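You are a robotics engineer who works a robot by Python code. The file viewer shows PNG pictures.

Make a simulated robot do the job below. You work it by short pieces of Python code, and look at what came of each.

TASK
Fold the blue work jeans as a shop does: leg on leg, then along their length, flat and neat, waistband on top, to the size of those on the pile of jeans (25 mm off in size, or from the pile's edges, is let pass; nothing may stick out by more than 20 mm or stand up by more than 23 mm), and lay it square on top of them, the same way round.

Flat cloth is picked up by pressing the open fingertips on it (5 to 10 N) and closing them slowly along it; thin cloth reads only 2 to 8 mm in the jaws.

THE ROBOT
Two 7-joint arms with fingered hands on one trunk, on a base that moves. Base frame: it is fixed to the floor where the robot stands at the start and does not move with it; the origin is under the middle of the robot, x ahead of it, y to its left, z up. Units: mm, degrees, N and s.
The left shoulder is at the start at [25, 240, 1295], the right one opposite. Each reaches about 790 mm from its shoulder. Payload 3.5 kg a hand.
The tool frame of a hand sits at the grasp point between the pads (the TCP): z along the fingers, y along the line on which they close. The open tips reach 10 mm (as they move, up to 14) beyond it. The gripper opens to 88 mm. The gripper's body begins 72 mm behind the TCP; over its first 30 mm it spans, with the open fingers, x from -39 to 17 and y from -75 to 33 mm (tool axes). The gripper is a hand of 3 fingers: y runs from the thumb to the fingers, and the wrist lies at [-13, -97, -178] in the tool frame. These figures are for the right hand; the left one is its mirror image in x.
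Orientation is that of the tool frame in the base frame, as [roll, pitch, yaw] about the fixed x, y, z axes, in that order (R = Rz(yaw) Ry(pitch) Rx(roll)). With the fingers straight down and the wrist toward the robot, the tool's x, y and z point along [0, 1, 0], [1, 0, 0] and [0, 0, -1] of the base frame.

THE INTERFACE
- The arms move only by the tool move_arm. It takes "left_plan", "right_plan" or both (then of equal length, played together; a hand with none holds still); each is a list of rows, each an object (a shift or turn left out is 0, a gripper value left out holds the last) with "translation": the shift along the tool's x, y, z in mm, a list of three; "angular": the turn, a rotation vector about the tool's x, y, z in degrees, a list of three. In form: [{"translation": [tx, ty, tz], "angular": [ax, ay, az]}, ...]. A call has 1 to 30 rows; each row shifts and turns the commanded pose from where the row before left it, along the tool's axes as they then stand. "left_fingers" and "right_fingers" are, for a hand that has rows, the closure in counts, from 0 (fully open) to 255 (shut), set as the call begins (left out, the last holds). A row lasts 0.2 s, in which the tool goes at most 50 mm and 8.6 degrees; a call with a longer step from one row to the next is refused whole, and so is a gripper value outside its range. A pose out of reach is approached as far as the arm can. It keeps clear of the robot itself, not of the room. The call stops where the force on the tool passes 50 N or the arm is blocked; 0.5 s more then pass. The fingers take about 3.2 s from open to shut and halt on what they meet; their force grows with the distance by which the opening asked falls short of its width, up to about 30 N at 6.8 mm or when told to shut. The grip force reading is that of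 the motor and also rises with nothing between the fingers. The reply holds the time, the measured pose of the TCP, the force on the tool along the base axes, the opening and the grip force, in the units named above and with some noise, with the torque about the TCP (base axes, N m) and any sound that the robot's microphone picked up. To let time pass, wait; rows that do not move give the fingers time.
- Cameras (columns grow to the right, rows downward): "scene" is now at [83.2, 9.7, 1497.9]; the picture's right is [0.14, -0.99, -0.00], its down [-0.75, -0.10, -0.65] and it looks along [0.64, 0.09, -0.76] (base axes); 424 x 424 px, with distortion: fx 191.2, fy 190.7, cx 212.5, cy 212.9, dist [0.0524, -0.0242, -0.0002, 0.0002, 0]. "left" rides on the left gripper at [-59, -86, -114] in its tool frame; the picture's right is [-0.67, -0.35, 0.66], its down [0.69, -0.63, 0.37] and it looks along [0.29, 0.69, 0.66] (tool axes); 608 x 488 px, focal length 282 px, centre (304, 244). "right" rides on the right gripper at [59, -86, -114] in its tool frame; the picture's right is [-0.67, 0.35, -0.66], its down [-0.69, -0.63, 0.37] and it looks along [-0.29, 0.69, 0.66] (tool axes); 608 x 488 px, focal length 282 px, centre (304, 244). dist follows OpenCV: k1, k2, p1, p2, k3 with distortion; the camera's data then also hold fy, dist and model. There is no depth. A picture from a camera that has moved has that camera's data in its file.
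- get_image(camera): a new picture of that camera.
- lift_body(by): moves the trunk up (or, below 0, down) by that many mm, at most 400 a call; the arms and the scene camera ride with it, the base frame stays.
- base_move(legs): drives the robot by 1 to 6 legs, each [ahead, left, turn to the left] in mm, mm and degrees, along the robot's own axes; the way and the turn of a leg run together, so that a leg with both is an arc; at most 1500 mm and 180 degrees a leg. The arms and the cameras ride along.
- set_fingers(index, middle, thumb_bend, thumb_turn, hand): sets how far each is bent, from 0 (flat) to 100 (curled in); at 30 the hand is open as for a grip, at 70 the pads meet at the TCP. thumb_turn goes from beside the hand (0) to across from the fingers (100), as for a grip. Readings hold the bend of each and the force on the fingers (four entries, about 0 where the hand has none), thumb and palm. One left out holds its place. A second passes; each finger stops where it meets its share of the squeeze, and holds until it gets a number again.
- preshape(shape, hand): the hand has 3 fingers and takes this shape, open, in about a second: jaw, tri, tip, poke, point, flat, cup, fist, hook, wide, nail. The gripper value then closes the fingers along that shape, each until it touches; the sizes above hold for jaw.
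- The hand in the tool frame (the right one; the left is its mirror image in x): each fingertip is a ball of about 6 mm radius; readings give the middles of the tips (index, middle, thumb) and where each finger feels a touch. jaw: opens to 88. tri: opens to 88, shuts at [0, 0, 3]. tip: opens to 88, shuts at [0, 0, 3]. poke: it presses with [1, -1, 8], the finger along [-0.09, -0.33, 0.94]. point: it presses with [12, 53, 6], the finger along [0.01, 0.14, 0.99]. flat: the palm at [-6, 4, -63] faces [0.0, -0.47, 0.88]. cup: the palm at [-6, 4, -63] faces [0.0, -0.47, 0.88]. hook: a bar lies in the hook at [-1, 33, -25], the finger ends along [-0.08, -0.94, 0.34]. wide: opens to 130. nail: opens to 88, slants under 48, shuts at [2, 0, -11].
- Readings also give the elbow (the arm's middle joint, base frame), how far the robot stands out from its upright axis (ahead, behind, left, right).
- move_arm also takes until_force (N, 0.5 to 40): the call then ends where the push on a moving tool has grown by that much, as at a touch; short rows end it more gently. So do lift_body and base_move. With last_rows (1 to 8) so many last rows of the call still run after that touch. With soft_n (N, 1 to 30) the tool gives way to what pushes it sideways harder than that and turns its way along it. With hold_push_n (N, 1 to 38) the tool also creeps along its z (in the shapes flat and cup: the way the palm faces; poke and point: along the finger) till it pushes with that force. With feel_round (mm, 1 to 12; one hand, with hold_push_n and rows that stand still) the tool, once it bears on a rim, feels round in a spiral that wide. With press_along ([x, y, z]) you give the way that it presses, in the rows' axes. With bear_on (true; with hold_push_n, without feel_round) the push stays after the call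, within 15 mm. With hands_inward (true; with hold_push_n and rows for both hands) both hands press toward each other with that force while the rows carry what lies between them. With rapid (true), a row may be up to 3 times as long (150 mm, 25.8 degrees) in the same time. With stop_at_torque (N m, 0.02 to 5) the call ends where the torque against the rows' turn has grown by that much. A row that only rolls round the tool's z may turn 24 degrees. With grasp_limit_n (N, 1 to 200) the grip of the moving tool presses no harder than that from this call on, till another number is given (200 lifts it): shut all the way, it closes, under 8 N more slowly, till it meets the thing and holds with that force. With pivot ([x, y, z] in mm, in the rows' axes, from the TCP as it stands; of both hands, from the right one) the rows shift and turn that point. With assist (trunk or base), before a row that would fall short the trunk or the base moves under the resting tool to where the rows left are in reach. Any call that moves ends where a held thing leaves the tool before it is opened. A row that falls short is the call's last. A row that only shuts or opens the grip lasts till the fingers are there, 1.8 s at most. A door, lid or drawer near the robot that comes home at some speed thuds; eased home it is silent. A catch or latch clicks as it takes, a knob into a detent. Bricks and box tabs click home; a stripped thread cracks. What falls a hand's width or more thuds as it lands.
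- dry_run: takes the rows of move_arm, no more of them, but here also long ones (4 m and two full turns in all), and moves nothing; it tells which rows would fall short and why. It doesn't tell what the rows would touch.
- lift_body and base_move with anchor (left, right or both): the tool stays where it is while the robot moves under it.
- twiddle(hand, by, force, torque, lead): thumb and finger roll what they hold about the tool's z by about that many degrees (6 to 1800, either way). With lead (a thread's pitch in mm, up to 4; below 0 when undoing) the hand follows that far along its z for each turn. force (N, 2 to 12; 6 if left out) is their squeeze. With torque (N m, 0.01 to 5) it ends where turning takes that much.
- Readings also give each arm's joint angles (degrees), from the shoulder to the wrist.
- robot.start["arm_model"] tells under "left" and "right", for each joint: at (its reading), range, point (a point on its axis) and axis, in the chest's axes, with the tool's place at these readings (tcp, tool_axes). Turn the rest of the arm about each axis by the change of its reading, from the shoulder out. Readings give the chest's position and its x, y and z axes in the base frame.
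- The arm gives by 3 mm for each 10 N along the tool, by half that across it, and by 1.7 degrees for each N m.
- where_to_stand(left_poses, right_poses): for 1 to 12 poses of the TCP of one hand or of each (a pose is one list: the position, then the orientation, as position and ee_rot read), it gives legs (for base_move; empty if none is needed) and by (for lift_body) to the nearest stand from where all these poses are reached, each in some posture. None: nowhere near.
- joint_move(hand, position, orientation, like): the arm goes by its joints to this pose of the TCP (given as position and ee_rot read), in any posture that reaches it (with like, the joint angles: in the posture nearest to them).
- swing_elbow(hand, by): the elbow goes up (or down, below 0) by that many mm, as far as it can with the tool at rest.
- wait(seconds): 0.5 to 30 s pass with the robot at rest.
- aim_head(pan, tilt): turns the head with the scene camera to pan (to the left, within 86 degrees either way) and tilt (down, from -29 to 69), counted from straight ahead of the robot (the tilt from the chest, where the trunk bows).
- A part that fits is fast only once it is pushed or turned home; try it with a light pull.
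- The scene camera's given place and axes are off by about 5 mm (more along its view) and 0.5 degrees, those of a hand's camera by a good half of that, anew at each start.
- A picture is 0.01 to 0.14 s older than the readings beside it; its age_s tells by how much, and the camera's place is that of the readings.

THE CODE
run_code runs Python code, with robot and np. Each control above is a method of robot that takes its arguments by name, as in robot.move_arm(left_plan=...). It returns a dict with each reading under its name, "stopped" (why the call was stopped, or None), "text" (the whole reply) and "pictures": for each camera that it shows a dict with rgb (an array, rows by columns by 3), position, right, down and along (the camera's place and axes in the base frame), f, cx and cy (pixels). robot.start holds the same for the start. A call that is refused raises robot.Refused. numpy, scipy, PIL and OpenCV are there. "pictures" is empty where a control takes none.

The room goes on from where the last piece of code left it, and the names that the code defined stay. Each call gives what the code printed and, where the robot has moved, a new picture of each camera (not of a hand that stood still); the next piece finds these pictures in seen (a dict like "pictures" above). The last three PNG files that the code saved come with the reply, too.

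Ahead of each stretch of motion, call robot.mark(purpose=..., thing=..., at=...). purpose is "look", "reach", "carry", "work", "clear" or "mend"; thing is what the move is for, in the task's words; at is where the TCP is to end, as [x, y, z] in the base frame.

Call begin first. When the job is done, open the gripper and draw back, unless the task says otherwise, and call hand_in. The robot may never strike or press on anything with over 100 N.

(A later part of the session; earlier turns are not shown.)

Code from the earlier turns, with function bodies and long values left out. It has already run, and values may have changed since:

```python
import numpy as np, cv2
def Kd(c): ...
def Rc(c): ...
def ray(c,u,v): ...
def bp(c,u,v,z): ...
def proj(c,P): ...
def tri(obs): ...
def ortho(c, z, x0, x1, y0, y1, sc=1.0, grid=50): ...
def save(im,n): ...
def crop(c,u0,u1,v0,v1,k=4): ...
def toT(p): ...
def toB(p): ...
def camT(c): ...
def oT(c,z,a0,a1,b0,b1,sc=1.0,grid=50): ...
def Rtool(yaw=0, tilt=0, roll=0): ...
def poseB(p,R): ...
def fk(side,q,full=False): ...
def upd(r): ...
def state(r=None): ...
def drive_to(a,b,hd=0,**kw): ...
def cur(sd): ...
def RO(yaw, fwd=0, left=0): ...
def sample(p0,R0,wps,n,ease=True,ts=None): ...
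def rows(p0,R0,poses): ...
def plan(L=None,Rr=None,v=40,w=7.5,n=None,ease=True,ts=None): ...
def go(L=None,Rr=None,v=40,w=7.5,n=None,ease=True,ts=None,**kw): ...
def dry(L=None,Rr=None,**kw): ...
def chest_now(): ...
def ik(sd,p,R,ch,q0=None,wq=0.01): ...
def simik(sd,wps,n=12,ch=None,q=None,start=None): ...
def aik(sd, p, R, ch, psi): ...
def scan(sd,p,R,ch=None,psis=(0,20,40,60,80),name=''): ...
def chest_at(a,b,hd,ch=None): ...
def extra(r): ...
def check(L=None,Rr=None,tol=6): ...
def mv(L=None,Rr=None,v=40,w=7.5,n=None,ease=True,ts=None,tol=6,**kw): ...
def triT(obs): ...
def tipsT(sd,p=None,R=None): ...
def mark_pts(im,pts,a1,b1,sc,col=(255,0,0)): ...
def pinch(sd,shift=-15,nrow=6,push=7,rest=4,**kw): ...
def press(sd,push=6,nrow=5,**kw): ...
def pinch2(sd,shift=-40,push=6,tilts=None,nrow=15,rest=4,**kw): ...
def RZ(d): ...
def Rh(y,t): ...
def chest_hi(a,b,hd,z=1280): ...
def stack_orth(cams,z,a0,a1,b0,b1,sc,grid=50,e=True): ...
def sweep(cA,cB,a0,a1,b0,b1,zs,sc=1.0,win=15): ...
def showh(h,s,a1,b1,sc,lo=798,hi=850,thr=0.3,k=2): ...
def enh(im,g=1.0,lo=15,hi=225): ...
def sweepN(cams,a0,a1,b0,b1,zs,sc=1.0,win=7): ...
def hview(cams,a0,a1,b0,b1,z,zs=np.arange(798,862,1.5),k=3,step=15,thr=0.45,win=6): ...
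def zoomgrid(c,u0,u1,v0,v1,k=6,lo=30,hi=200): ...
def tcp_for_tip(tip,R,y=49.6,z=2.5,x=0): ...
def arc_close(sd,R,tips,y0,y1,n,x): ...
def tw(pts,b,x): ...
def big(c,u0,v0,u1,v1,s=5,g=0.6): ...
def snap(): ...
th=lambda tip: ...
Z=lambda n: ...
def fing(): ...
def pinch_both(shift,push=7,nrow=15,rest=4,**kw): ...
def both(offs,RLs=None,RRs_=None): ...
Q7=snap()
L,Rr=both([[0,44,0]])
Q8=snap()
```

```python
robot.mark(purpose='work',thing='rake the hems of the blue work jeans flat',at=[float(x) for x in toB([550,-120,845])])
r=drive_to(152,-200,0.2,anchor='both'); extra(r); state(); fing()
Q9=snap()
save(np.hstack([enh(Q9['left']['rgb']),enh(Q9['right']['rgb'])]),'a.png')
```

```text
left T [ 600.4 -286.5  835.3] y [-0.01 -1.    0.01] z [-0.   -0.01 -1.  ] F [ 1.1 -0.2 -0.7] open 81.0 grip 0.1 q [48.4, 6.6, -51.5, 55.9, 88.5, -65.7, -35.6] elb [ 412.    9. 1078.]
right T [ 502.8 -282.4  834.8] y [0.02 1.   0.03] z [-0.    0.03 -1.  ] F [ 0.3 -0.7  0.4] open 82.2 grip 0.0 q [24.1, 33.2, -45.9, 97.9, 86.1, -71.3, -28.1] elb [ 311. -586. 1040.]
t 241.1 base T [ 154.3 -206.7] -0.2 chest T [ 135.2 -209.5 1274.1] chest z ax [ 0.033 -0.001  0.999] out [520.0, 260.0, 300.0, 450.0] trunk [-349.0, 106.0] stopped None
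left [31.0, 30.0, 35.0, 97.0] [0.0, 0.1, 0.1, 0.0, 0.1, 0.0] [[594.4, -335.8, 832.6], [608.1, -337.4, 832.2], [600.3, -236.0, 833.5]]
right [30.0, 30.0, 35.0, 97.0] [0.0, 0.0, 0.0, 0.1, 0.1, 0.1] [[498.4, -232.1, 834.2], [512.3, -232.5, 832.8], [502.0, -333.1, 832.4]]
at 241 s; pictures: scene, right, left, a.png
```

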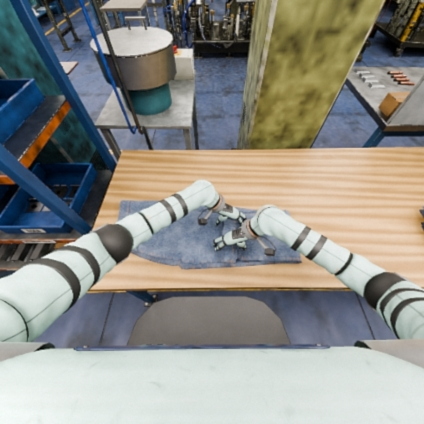

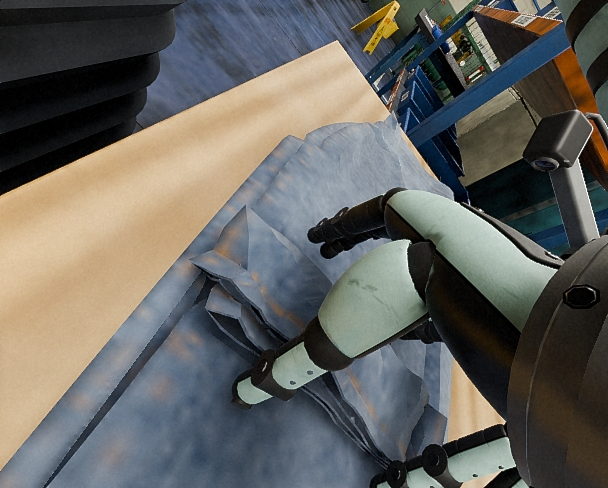

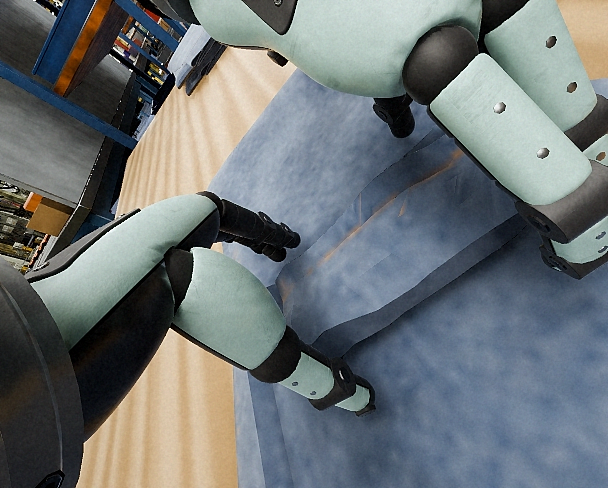

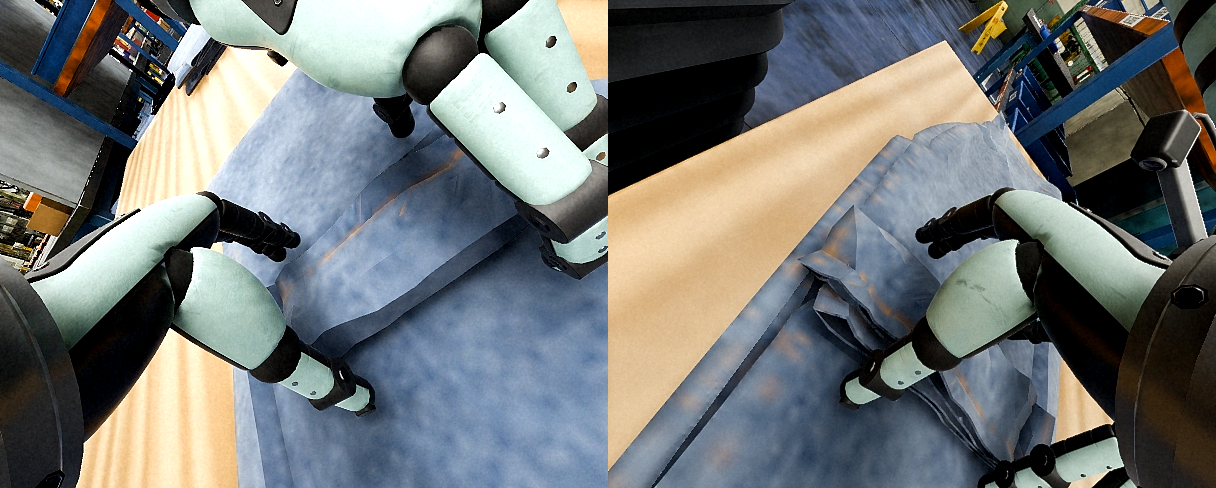

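```python
RLk=Rtool(-90,-14); RRk=Rtool(90,14)
fl=lambda a,b,z,R=RLk: (tcp_for_tip([a,b,z],R,y=49.6,z=3,x=3),R)
tr=lambda a,b,z,R=RRk: (tcp_for_tip([a,b,z],R,y=-50,z=1.3,x=0.3),R)
path=[(-334,824),(-315,823),(-298,824),(-284,840)]
L=[fl(597,b,z) for b,z in path]; Rr=[tr(505,b,z) for b,z in path]
mv(L,Rr,v=12,w=5); fing()
Q10=snap()
save(np.hstack([enh(Q10['left']['rgb']),enh(Q10['right']['rgb'])]),'a.png')
```

```text
left T [ 593.7 -235.9  855. ] y [-0.   -0.97 -0.24] z [-0.    0.24 -0.97] F [ 2.2  0.1 -1. ] open 81.0 grip 0.1 q [51.4, 13.4, -57.3, 67.8, 85.2, -78.8, -15.6] elb [ 426.   38. 1094.]
right T [ 505.2 -234.5  852.6] y [-0.    0.97  0.24] z [-0.    0.24 -0.97] F [-1.2 -1.5 -1.1] open 82.2 grip 0.1 q [23.2, 28.8, -43.7, 94.9, 93.4, -65.4, -38.6] elb [ 309. -566. 1029.]
t 247.1 base T [ 154.3 -206.8] -0.2 chest T [ 135.2 -208.8 1274.1] chest z ax [ 0.033 -0.001  0.999] out [510.0, 260.0, 320.0, 430.0] trunk [-349.0, 106.0] stopped None
left [31.0, 30.0, 35.0, 97.0] [0.0, 0.1, 0.0, 0.0, 0.0, 0.0] [[588.2, -283.1, 840.3], [601.9, -284.5, 839.7], [593.2, -186.5, 865.6]]
right [30.0, 30.0, 35.0, 97.0] [0.1, 0.0, 0.1, 0.0, 0.0, 0.1] [[500.0, -185.3, 862.7], [513.9, -185.1, 861.2], [505.3, -283.5, 839.5]]
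at 247 s; pictures: scene, right, left, a.png
```

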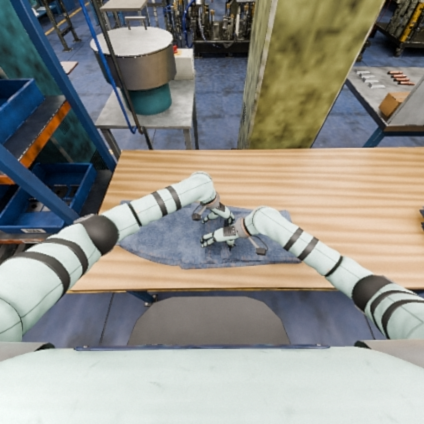

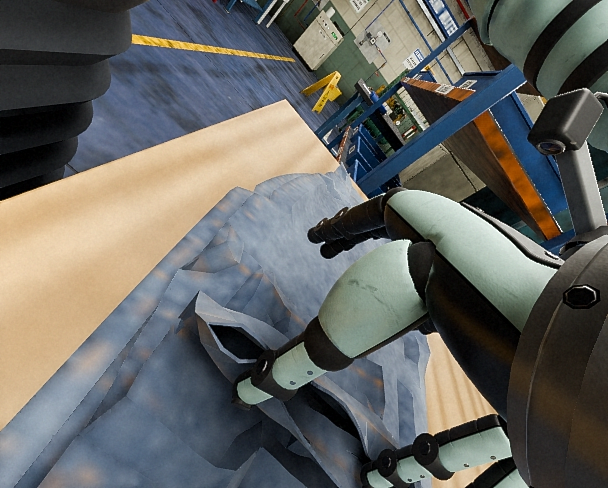

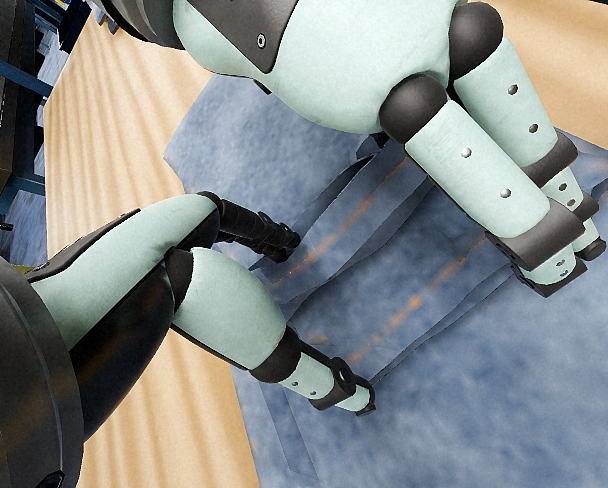

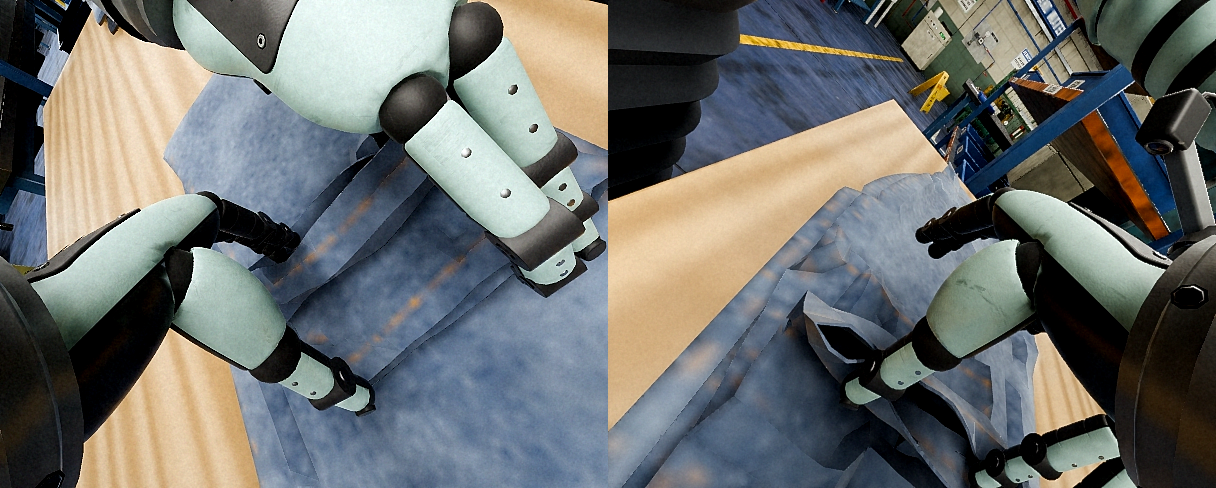

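```python
save(np.hstack([big(Q10['right'],130,220,430,488,3,0.65),big(Q10['left'],220,110,520,378,3,0.65)]),'a.png')
for z in (825,845):
    save(np.hstack([enh(oT(Q10[k],z,420,680,-400,-160,3,20)) for k in ('right','left')]),'z%d.png'%z)
```

```text
at 247 s; pictures: a.png, z825.png, z845.png
```

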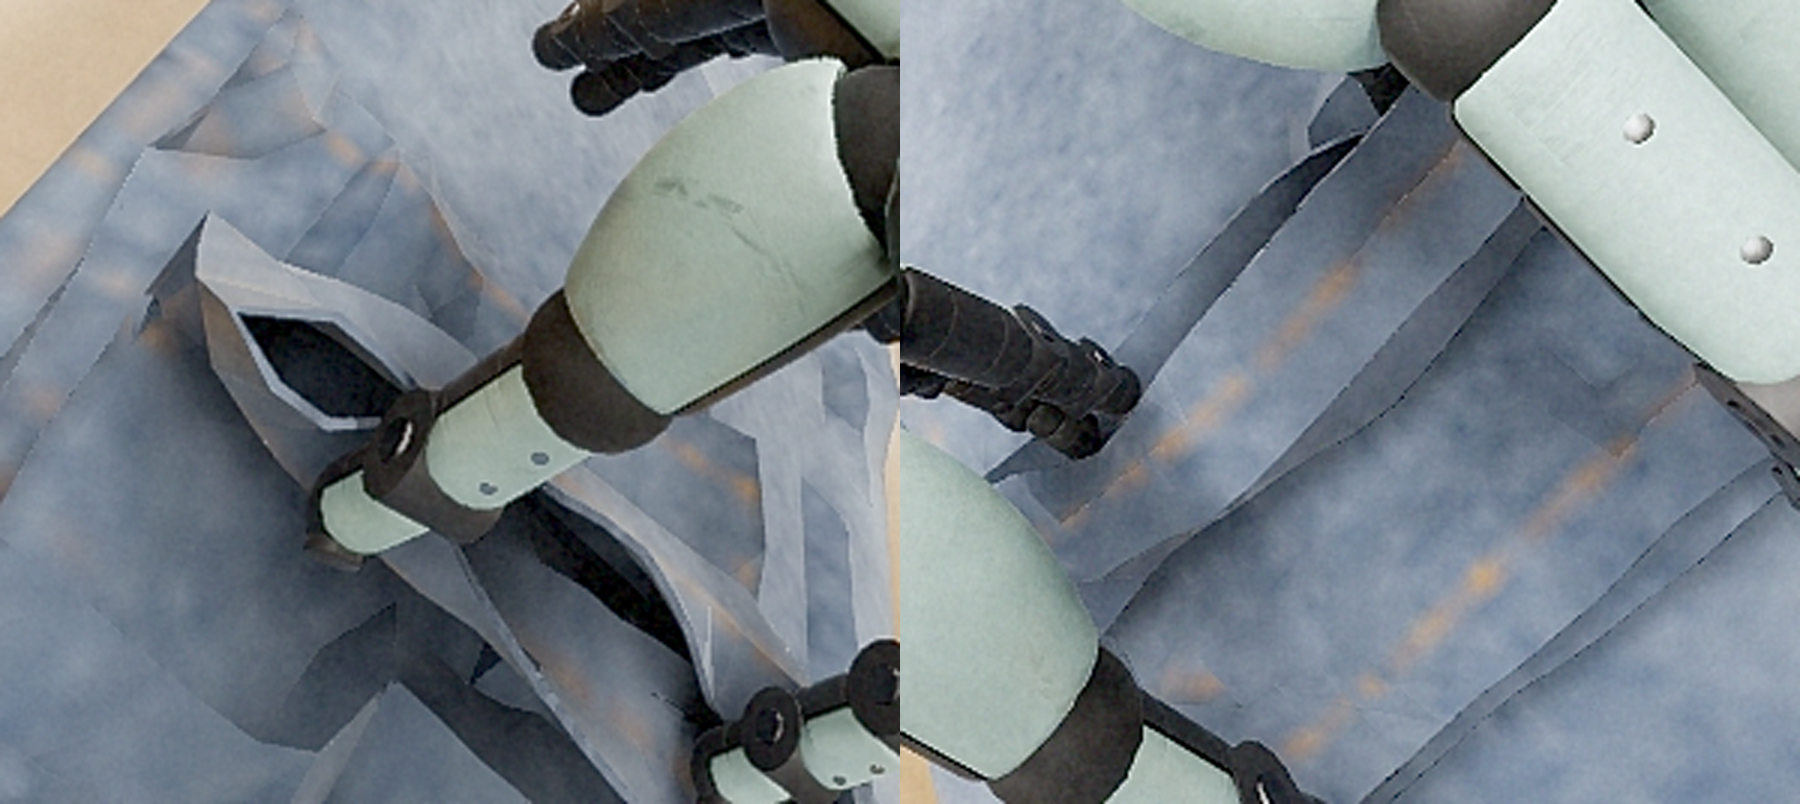

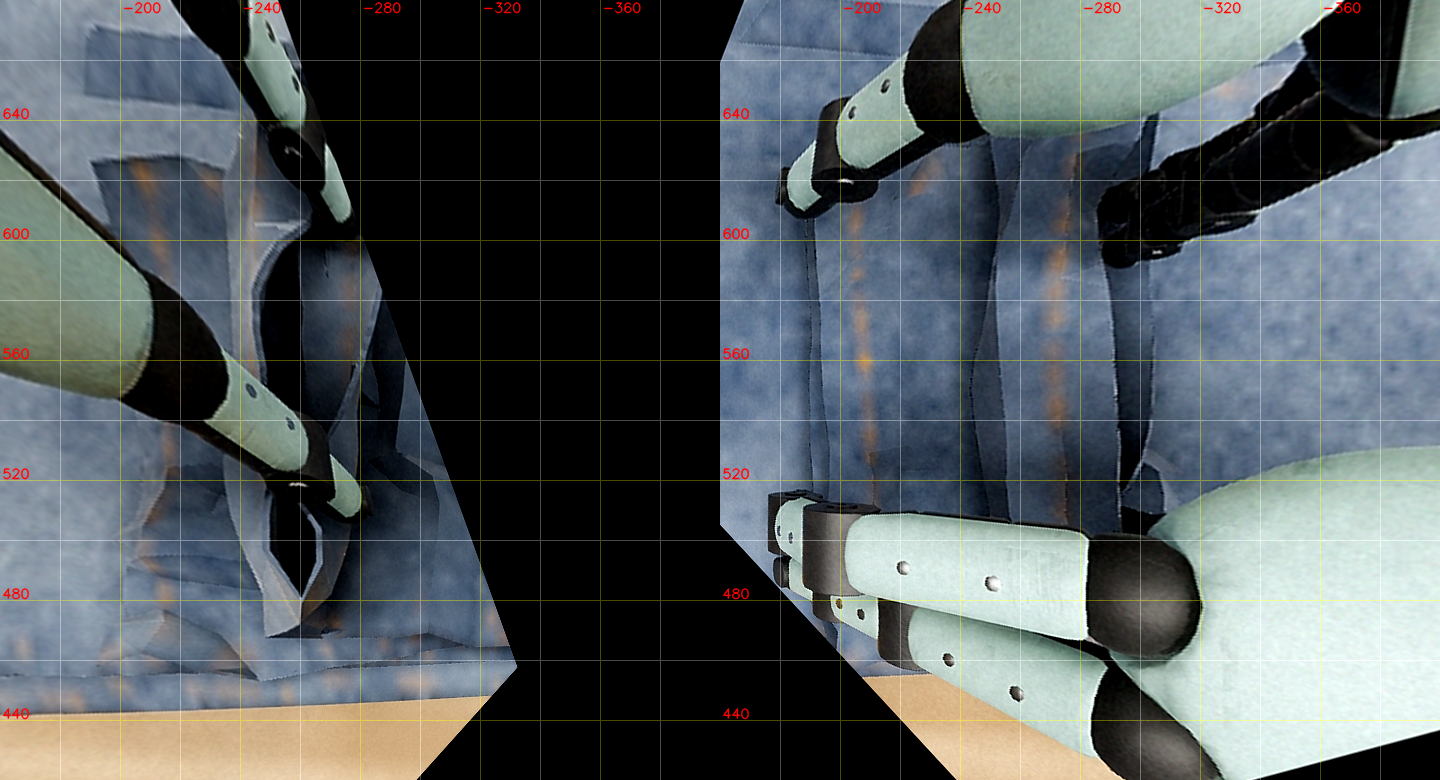

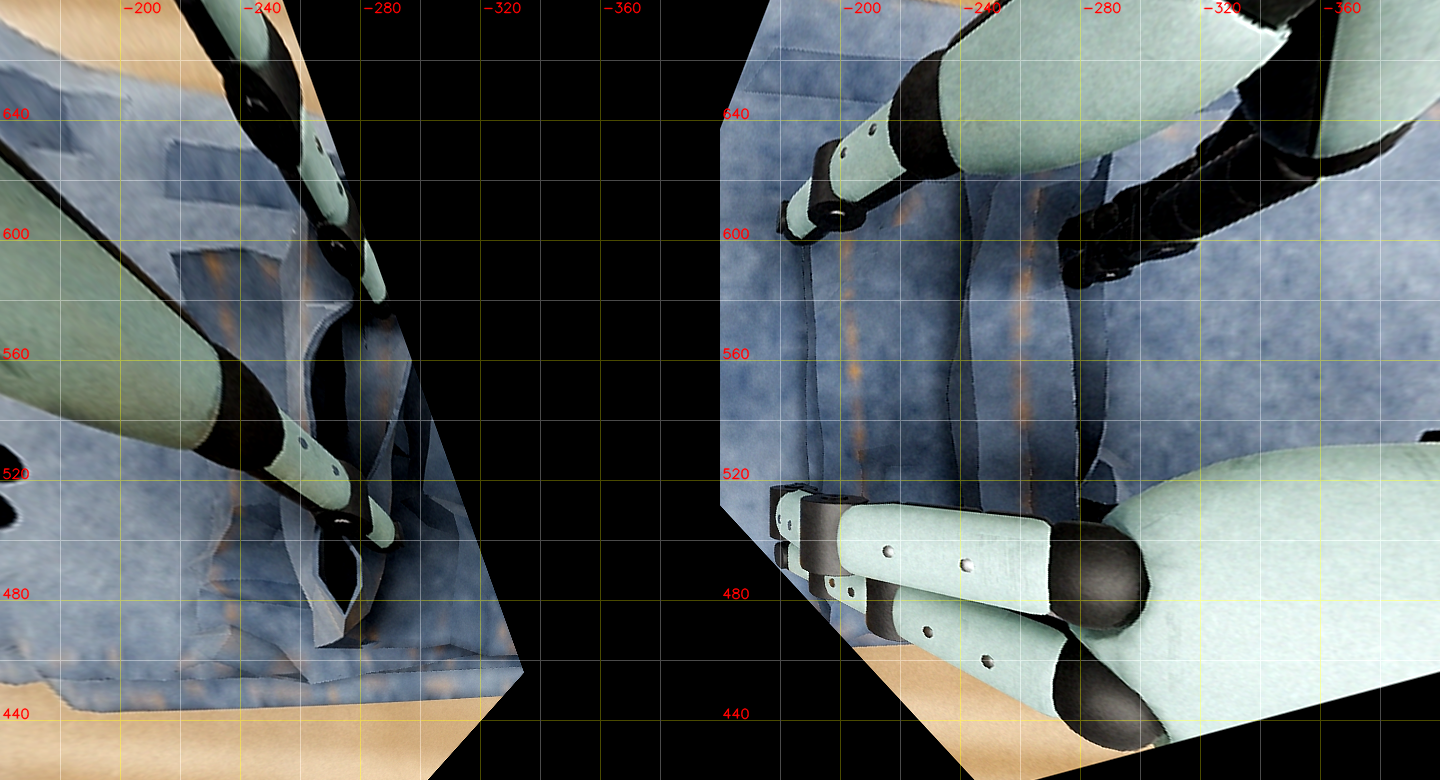

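```python
pathR=[(-268,842),(-245,845),(-222,840),(-200,831),(-178,830),(-150,850)]
pathL=[(-278,851),(-255,852),(-230,845),(-206,833),(-182,830),(-152,850)]
L=[fl(597,b,z) for b,z in pathL]; Rr=[tr(505,b,z) for b,z in pathR]
mv(L,Rr,v=14,w=5); fing()
Q11=snap()
save(np.hstack([enh(Q11['left']['rgb']),enh(Q11['right']['rgb'])]),'a.png')
upd(robot.aim_head(pan=0,tilt=55)) if False else None
save(enh(oT(Q11['scene'],815,330,900,-700,360,1.2,50)),'b.png')
```

```text
left T [ 594.  -104.4  865.2] y [-0.   -0.97 -0.25] z [ 0.01  0.25 -0.97] F [ 0.6 -0.2  0.2] open 81.0 grip 0.0 q [44.2, 33.1, -53.2, 83.6, 92.2, -81.9, -20.6] elb [ 401.  146. 1099.]
right T [ 505.6 -101.   863.4] y [0.   0.97 0.25] z [ 0.    0.25 -0.97] F [-0.5 -1.1 -0.9] open 82.2 grip 0.0 q [30.7, 10.8, -49.6, 84.7, 78.7, -61.8, -28.0] elb [ 342. -468. 1020.]
t 253.2 base T [ 154.3 -206.8] -0.2 chest T [ 135.3 -207.5 1274.1] chest z ax [0.033 0.    0.999] out [510.0, 260.0, 430.0, 330.0] trunk [-349.0, 106.0] stopped None
left [31.0, 30.0, 35.0, 97.0] [0.0, 0.1, 0.0, 0.0, 0.0, 0.0] [[588.6, -151.4, 850.1], [602.3, -152.8, 849.5], [593.4, -55.1, 876.2]]
right [30.0, 30.0, 35.0, 97.0] [0.0, 0.0, 0.0, 0.1, 0.0, 0.0] [[500.6, -51.9, 873.8], [514.5, -51.8, 872.4], [505.5, -149.9, 850.0]]
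at 253 s; pictures: scene, right, left, a.png, b.png
```

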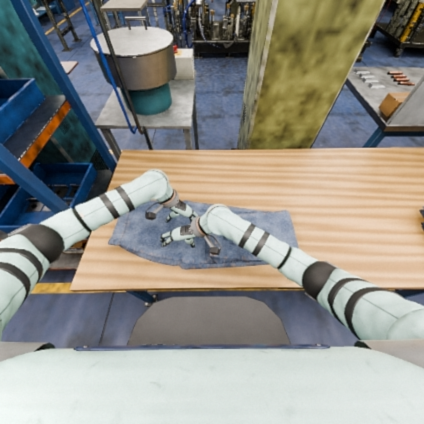

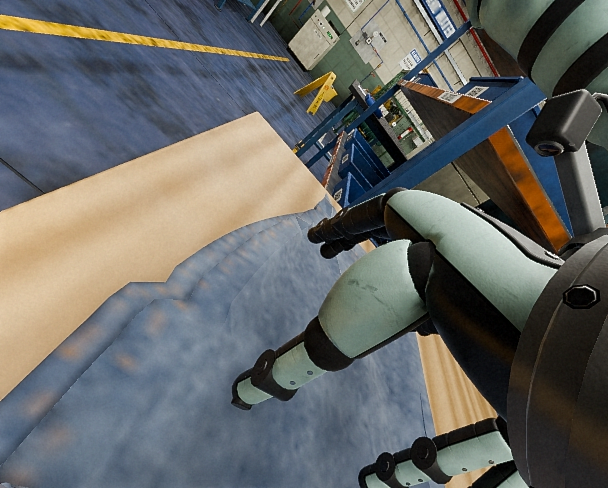

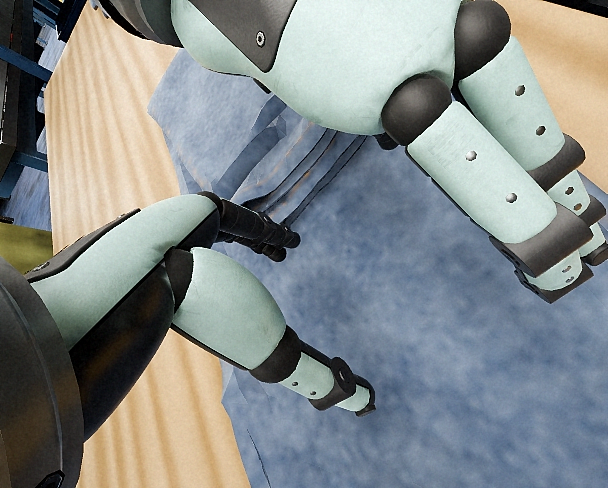

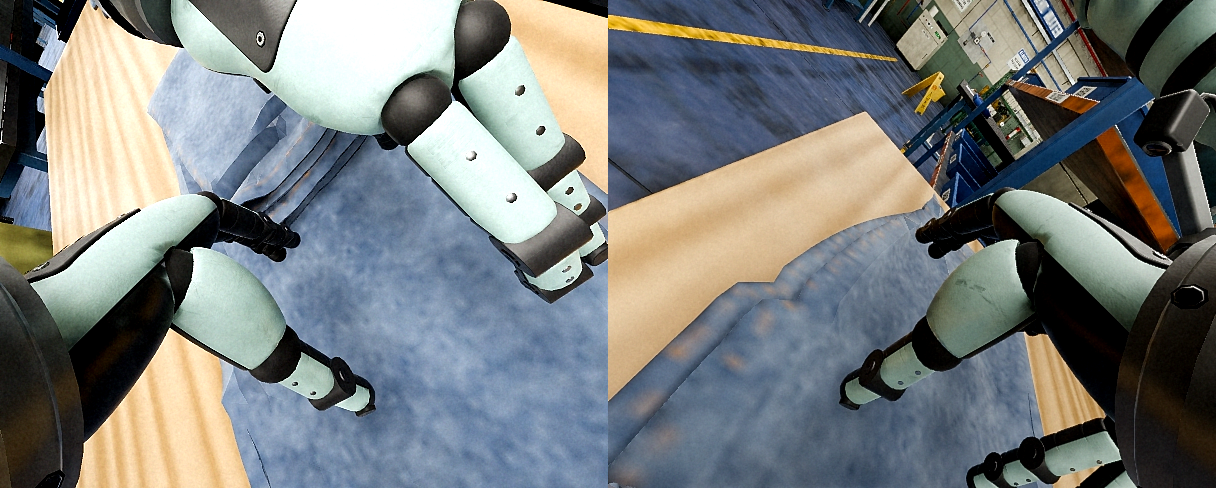

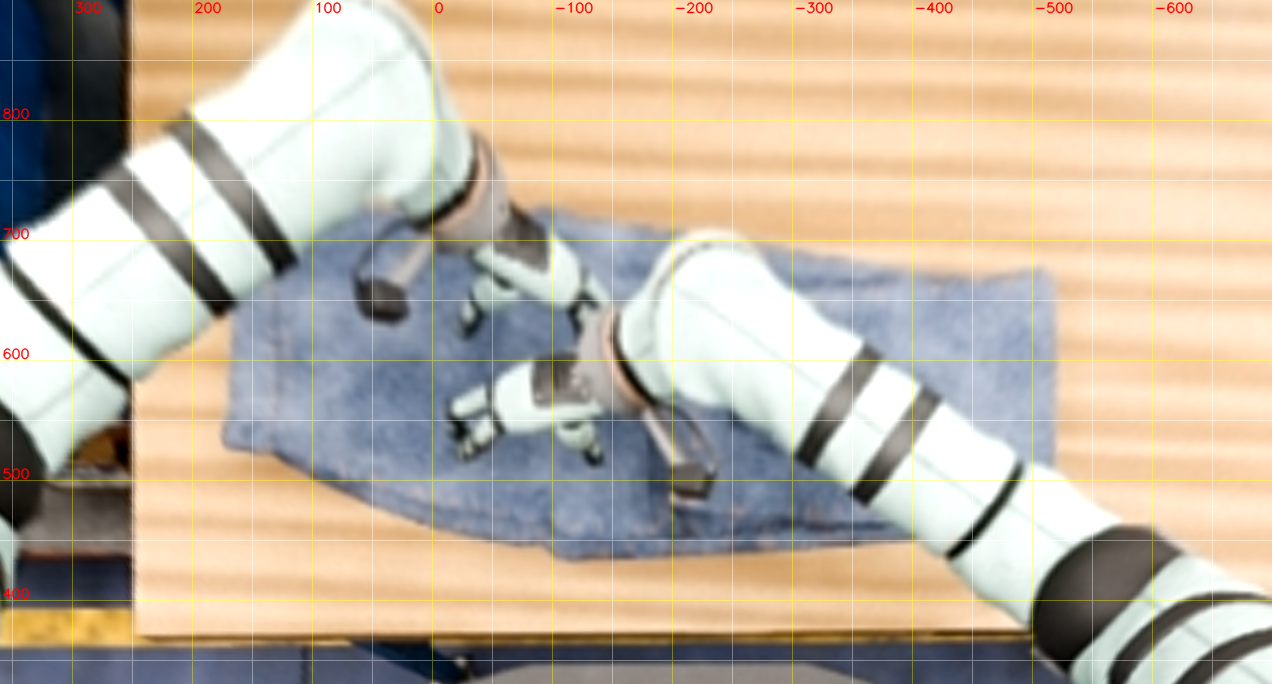

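```python
save(np.hstack([big(Q11['left'],160,60,400,280,4,0.65),big(Q11['scene'],185,195,305,305,8,0.8)]),'a.png')
save(np.hstack([enh(oT(Q11['left'],z,420,720,-560,-140,2,20)) for z in (815,830)]),'b.png')
```

```text
at 253 s; pictures: a.png, b.png
```

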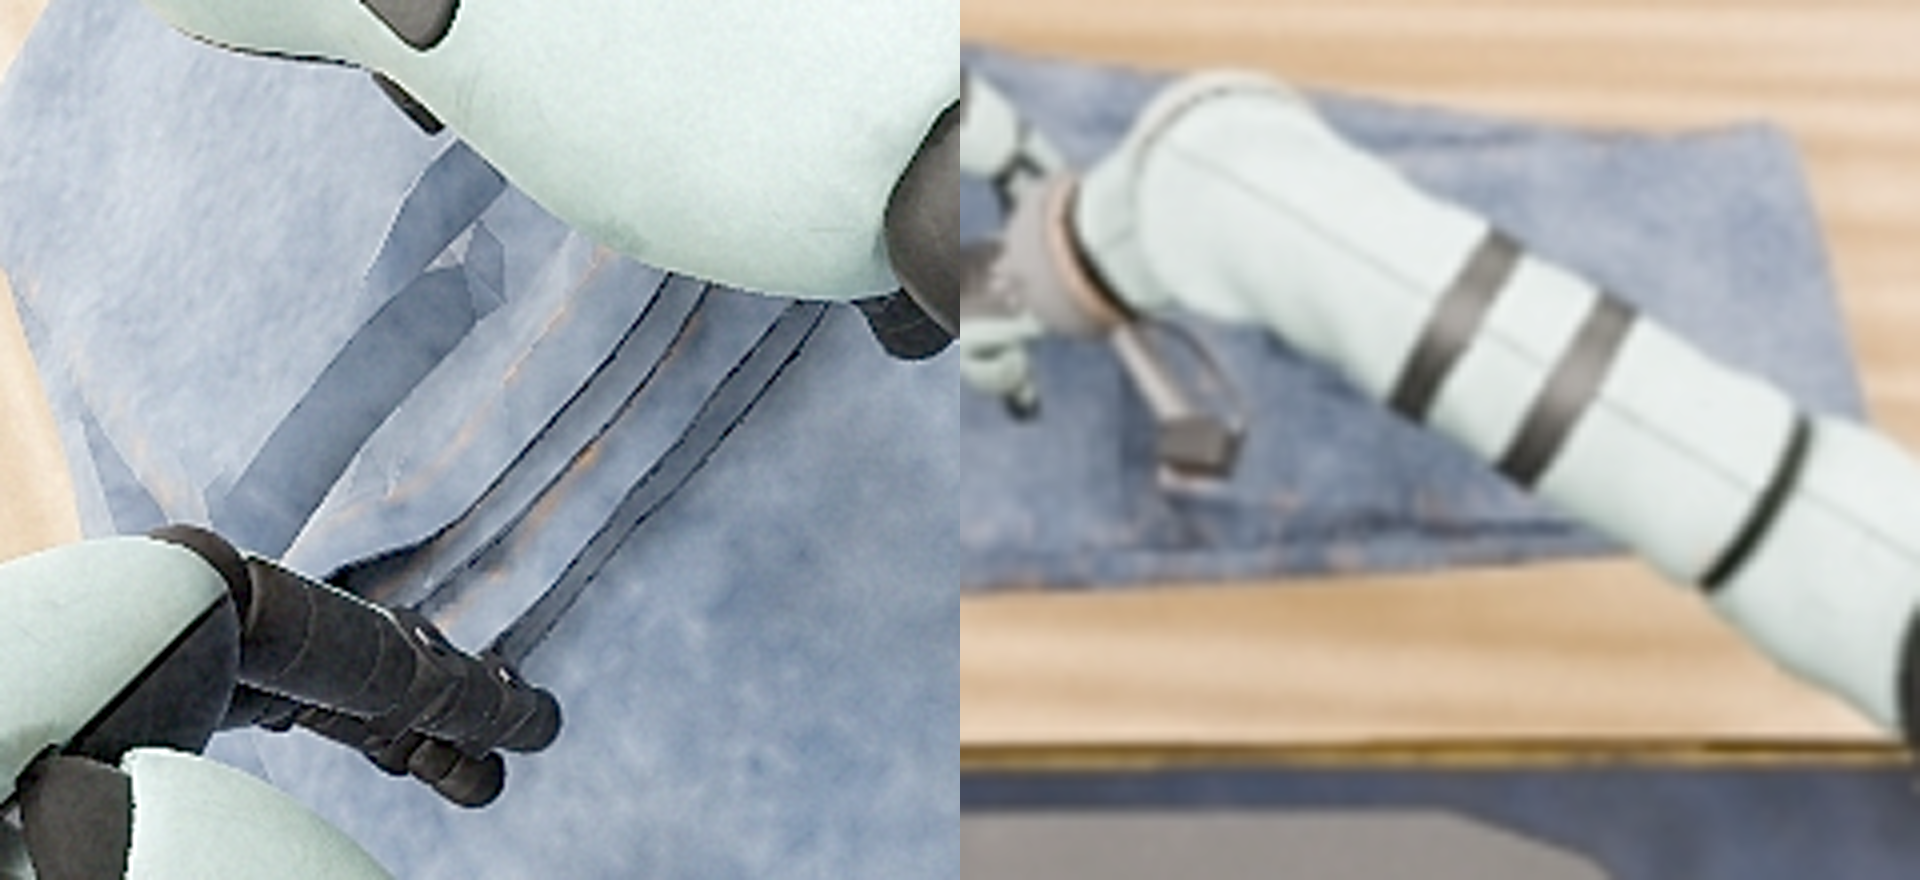

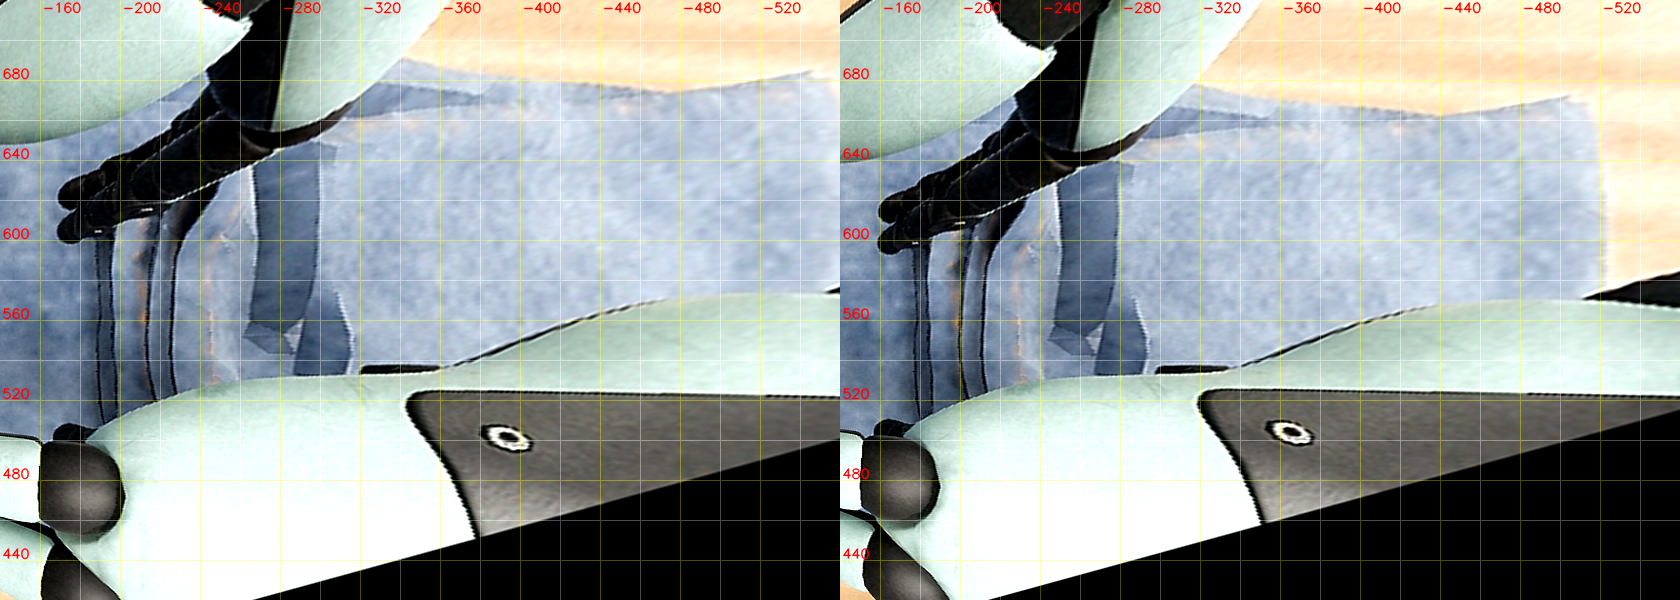

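```python
robot.mark(purpose='mend',thing='hems of the blue work jeans',at=[float(x) for x in toB([550,-215,845])])
RLg=Rtool(-90,20); RRg=Rtool(90,-20)
tl=lambda a,b,z,R=RLg: (tcp_for_tip([a,b,z],R,y=-50,z=1.4,x=0.3),R)      # left thumb
fr=lambda a,b,z,R=RRg: (tcp_for_tip([a,b,z],R,y=49.6,z=2.5,x=-2),R)       # right fingers
L=[(np.array([592,-150,885]),Rtool(-90,3)),tl(590,-163,832)]
Rr=[(np.array([503,-150,885]),Rtool(90,-3)),fr(497,-163,832)]
simik('left',L,3); simik('right',Rr,3)
mv(L,Rr,v=25,w=6); fing()
Q12=snap()
save(np.hstack([enh(Q12['left']['rgb']),enh(Q12['right']['rgb'])]),'a.png')
for z in (812,824):
    save(np.hstack([enh(oT(Q12[k],z,420,680,-380,-140,3,20)) for k in ('right','left')]),'z%d.png'%z)
```

```text
left [ 593. -137.  884.] [ 41.  32. -48.  84.  97. -76. -28.] 0.4 [ 392.  146. 1086.]
left [ 591. -172.  880.] [ 37.  27. -43.  80. 101. -71. -39.] 0.6 [ 378.  129. 1064.]
left [ 590. -210.  850.] [ 33.  19. -38.  69. 106. -67. -56.] 1.2 [ 363.   93. 1039.]
right [ 504. -136.  883.] [ 36.  15. -52.  92.  77. -75. -10.] 1.0 [ 367. -484. 1040.]
right [ 501. -171.  880.] [ 40.  18. -56.  95.  78. -86.   1.] 0.6 [ 383. -494. 1054.]
right [ 495. -209.  851.] [ 40.  19. -60.  93.  76. -92.   6.] 0.3 [ 385. -499. 1057.]
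left T [ 590.3 -208.5  850.6] y [-0.   -0.94  0.34] z [-0.   -0.34 -0.94] F [ 0.1 -0.2 -0.5] open 81.0 grip 0.2 q [33.7, 19.5, -39.4, 69.7, 107.3, -66.4, -55.9] elb [ 363.   96. 1041.]
right T [ 495.1 -209.2  851.6] y [ 0.    0.94 -0.34] z [-0.   -0.34 -0.94] F [ 0.5 -0.4  0.8] open 82.2 grip 0.1 q [40.6, 19.5, -60.6, 93.8, 76.7, -92.5, 6.3] elb [ 385. -501. 1058.]
t 256.2 base T [ 154.3 -206.8] -0.2 chest T [ 135.2 -208.  1274.2] chest z ax [0.033 0.    0.999] out [510.0, 260.0, 380.0, 360.0] trunk [-349.0, 106.0] stopped None
left [31.0, 30.0, 35.0, 97.0] [0.1, 0.0, 0.0, 0.0, 0.0, 0.0] [[585.1, -254.8, 864.5], [598.6, -257.4, 864.6], [589.7, -161.4, 832.2]]
right [30.0, 30.0, 35.0, 97.0] [0.0, 0.0, 0.1, 0.0, 0.0, 0.0] [[489.9, -162.7, 832.6], [503.8, -163.4, 831.3], [495.0, -257.2, 868.0]]
at 256 s; pictures: scene, right, left, a.png, z812.png, z824.png
```

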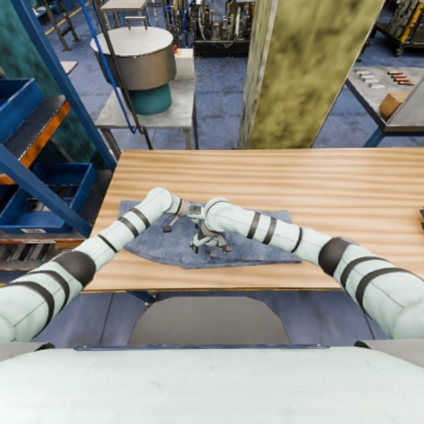

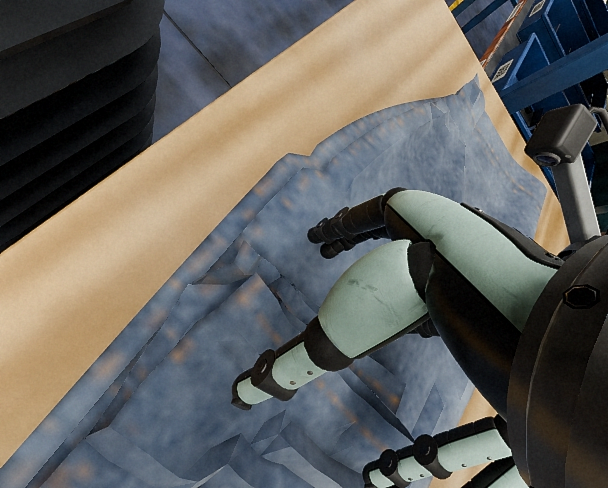

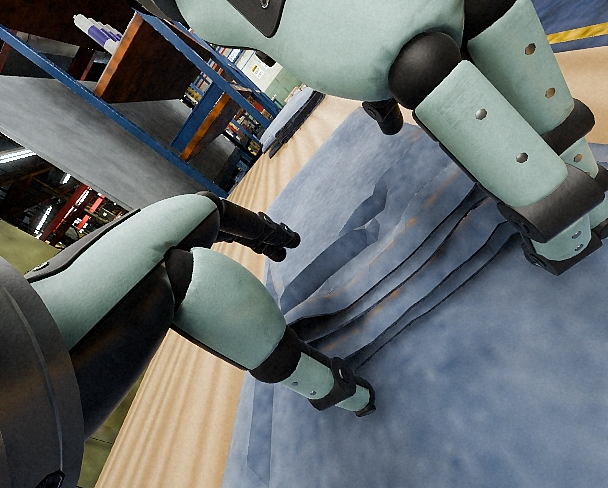

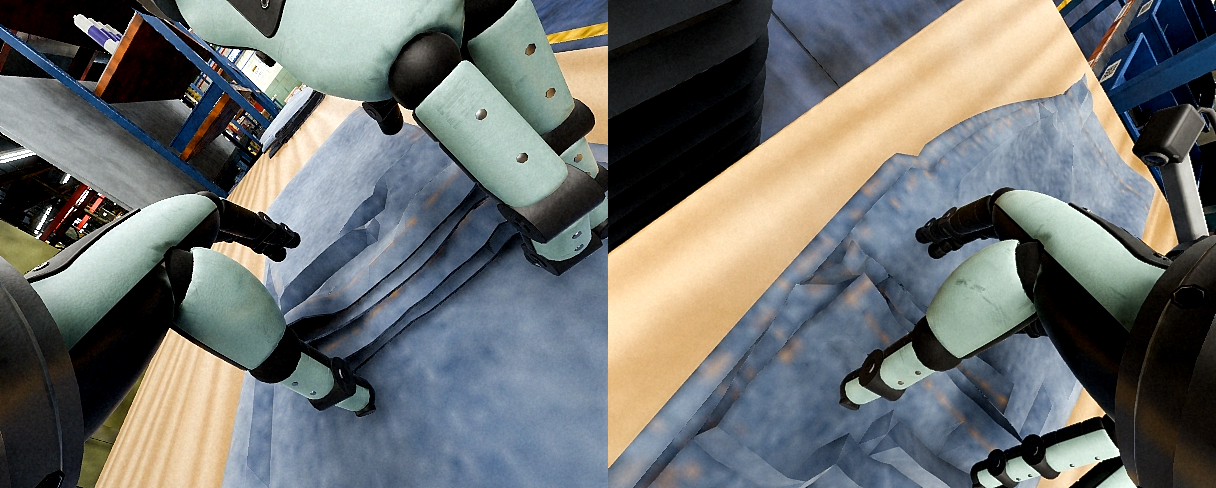

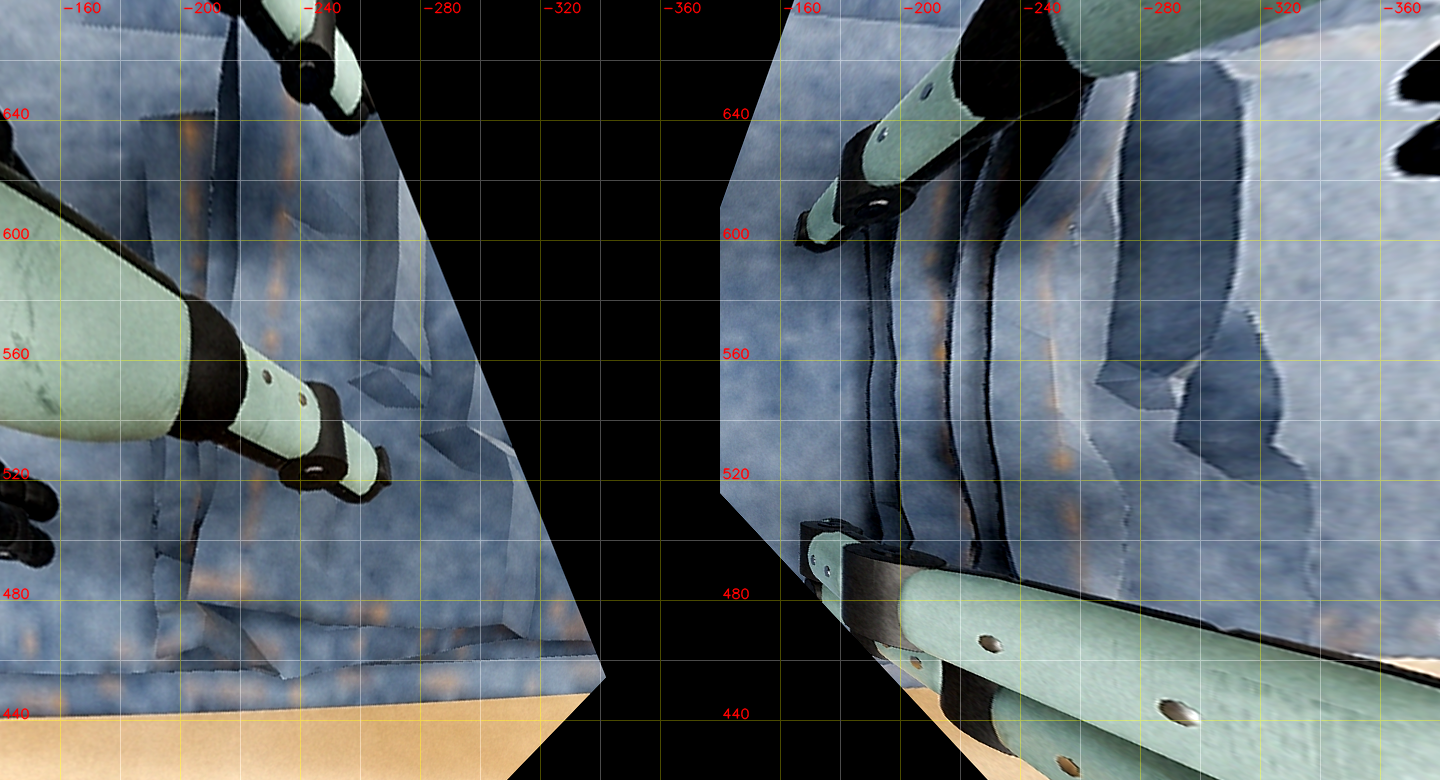

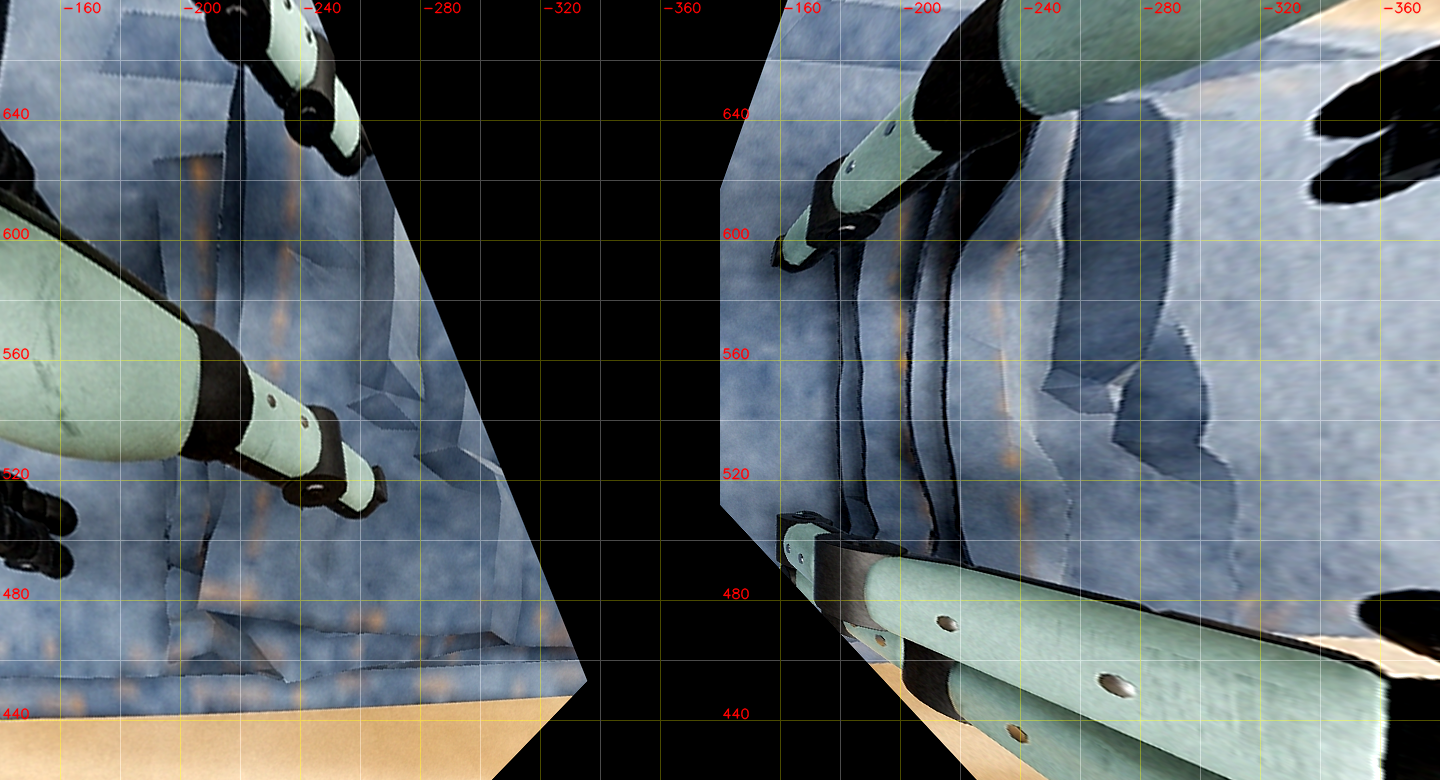

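```python
path=[(-174,817),(-186,815),(-205,815.5),(-228,817.5)]
L=[tl(590,b,z) for b,z in path]; Rr=[fr(499,b,z+0.3) for b,z in path]
mv(L,Rr,v=9); fing()
Q13=snap()
save(np.hstack([enh(Q13['left']['rgb']),enh(Q13['right']['rgb'])]),'a.png')
save(np.hstack([big(Q13['right'],150,170,450,470,3,0.65),big(Q13['left'],250,150,550,450,3,0.65)]),'b.png')
```

```text
left T [ 589.5 -275.4  835.2] y [ 0.   -0.94  0.35] z [-0.   -0.35 -0.94] F [1.8 0.  1. ] open 79.7 grip 0.0 q [37.1, 9.6, -41.0, 59.5, 103.0, -61.5, -59.0] elb [ 375.   40. 1041.]
right T [ 497.1 -273.8  837.6] y [-0.    0.94 -0.34] z [ 0.01 -0.34 -0.94] F [-0.4  0.1 -1.2] open 82.2 grip 0.0 q [36.2, 29.1, -58.9, 98.8, 77.3, -88.8, -0.8] elb [ 365. -553. 1060.]
t 261.1 base T [ 154.3 -206.8] -0.2 chest T [ 135.2 -208.6 1274.1] chest z ax [ 0.033 -0.     0.999] out [500.0, 260.0, 330.0, 410.0] trunk [-349.0, 106.0] stopped None
left [31.0, 30.0, 38.0, 97.0] [0.1, 0.0, 0.1, 0.1, 0.0, 0.0] [[584.3, -321.6, 849.5], [597.8, -324.3, 849.6], [588.8, -228.6, 816.4]]
right [30.0, 30.0, 35.0, 97.0] [0.0, 0.1, 0.0, 0.0, 0.0, 0.1] [[491.8, -227.3, 818.6], [505.7, -227.9, 817.4], [497.2, -321.8, 853.9]]
at 261 s; pictures: scene, right, left, a.png, b.png
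```

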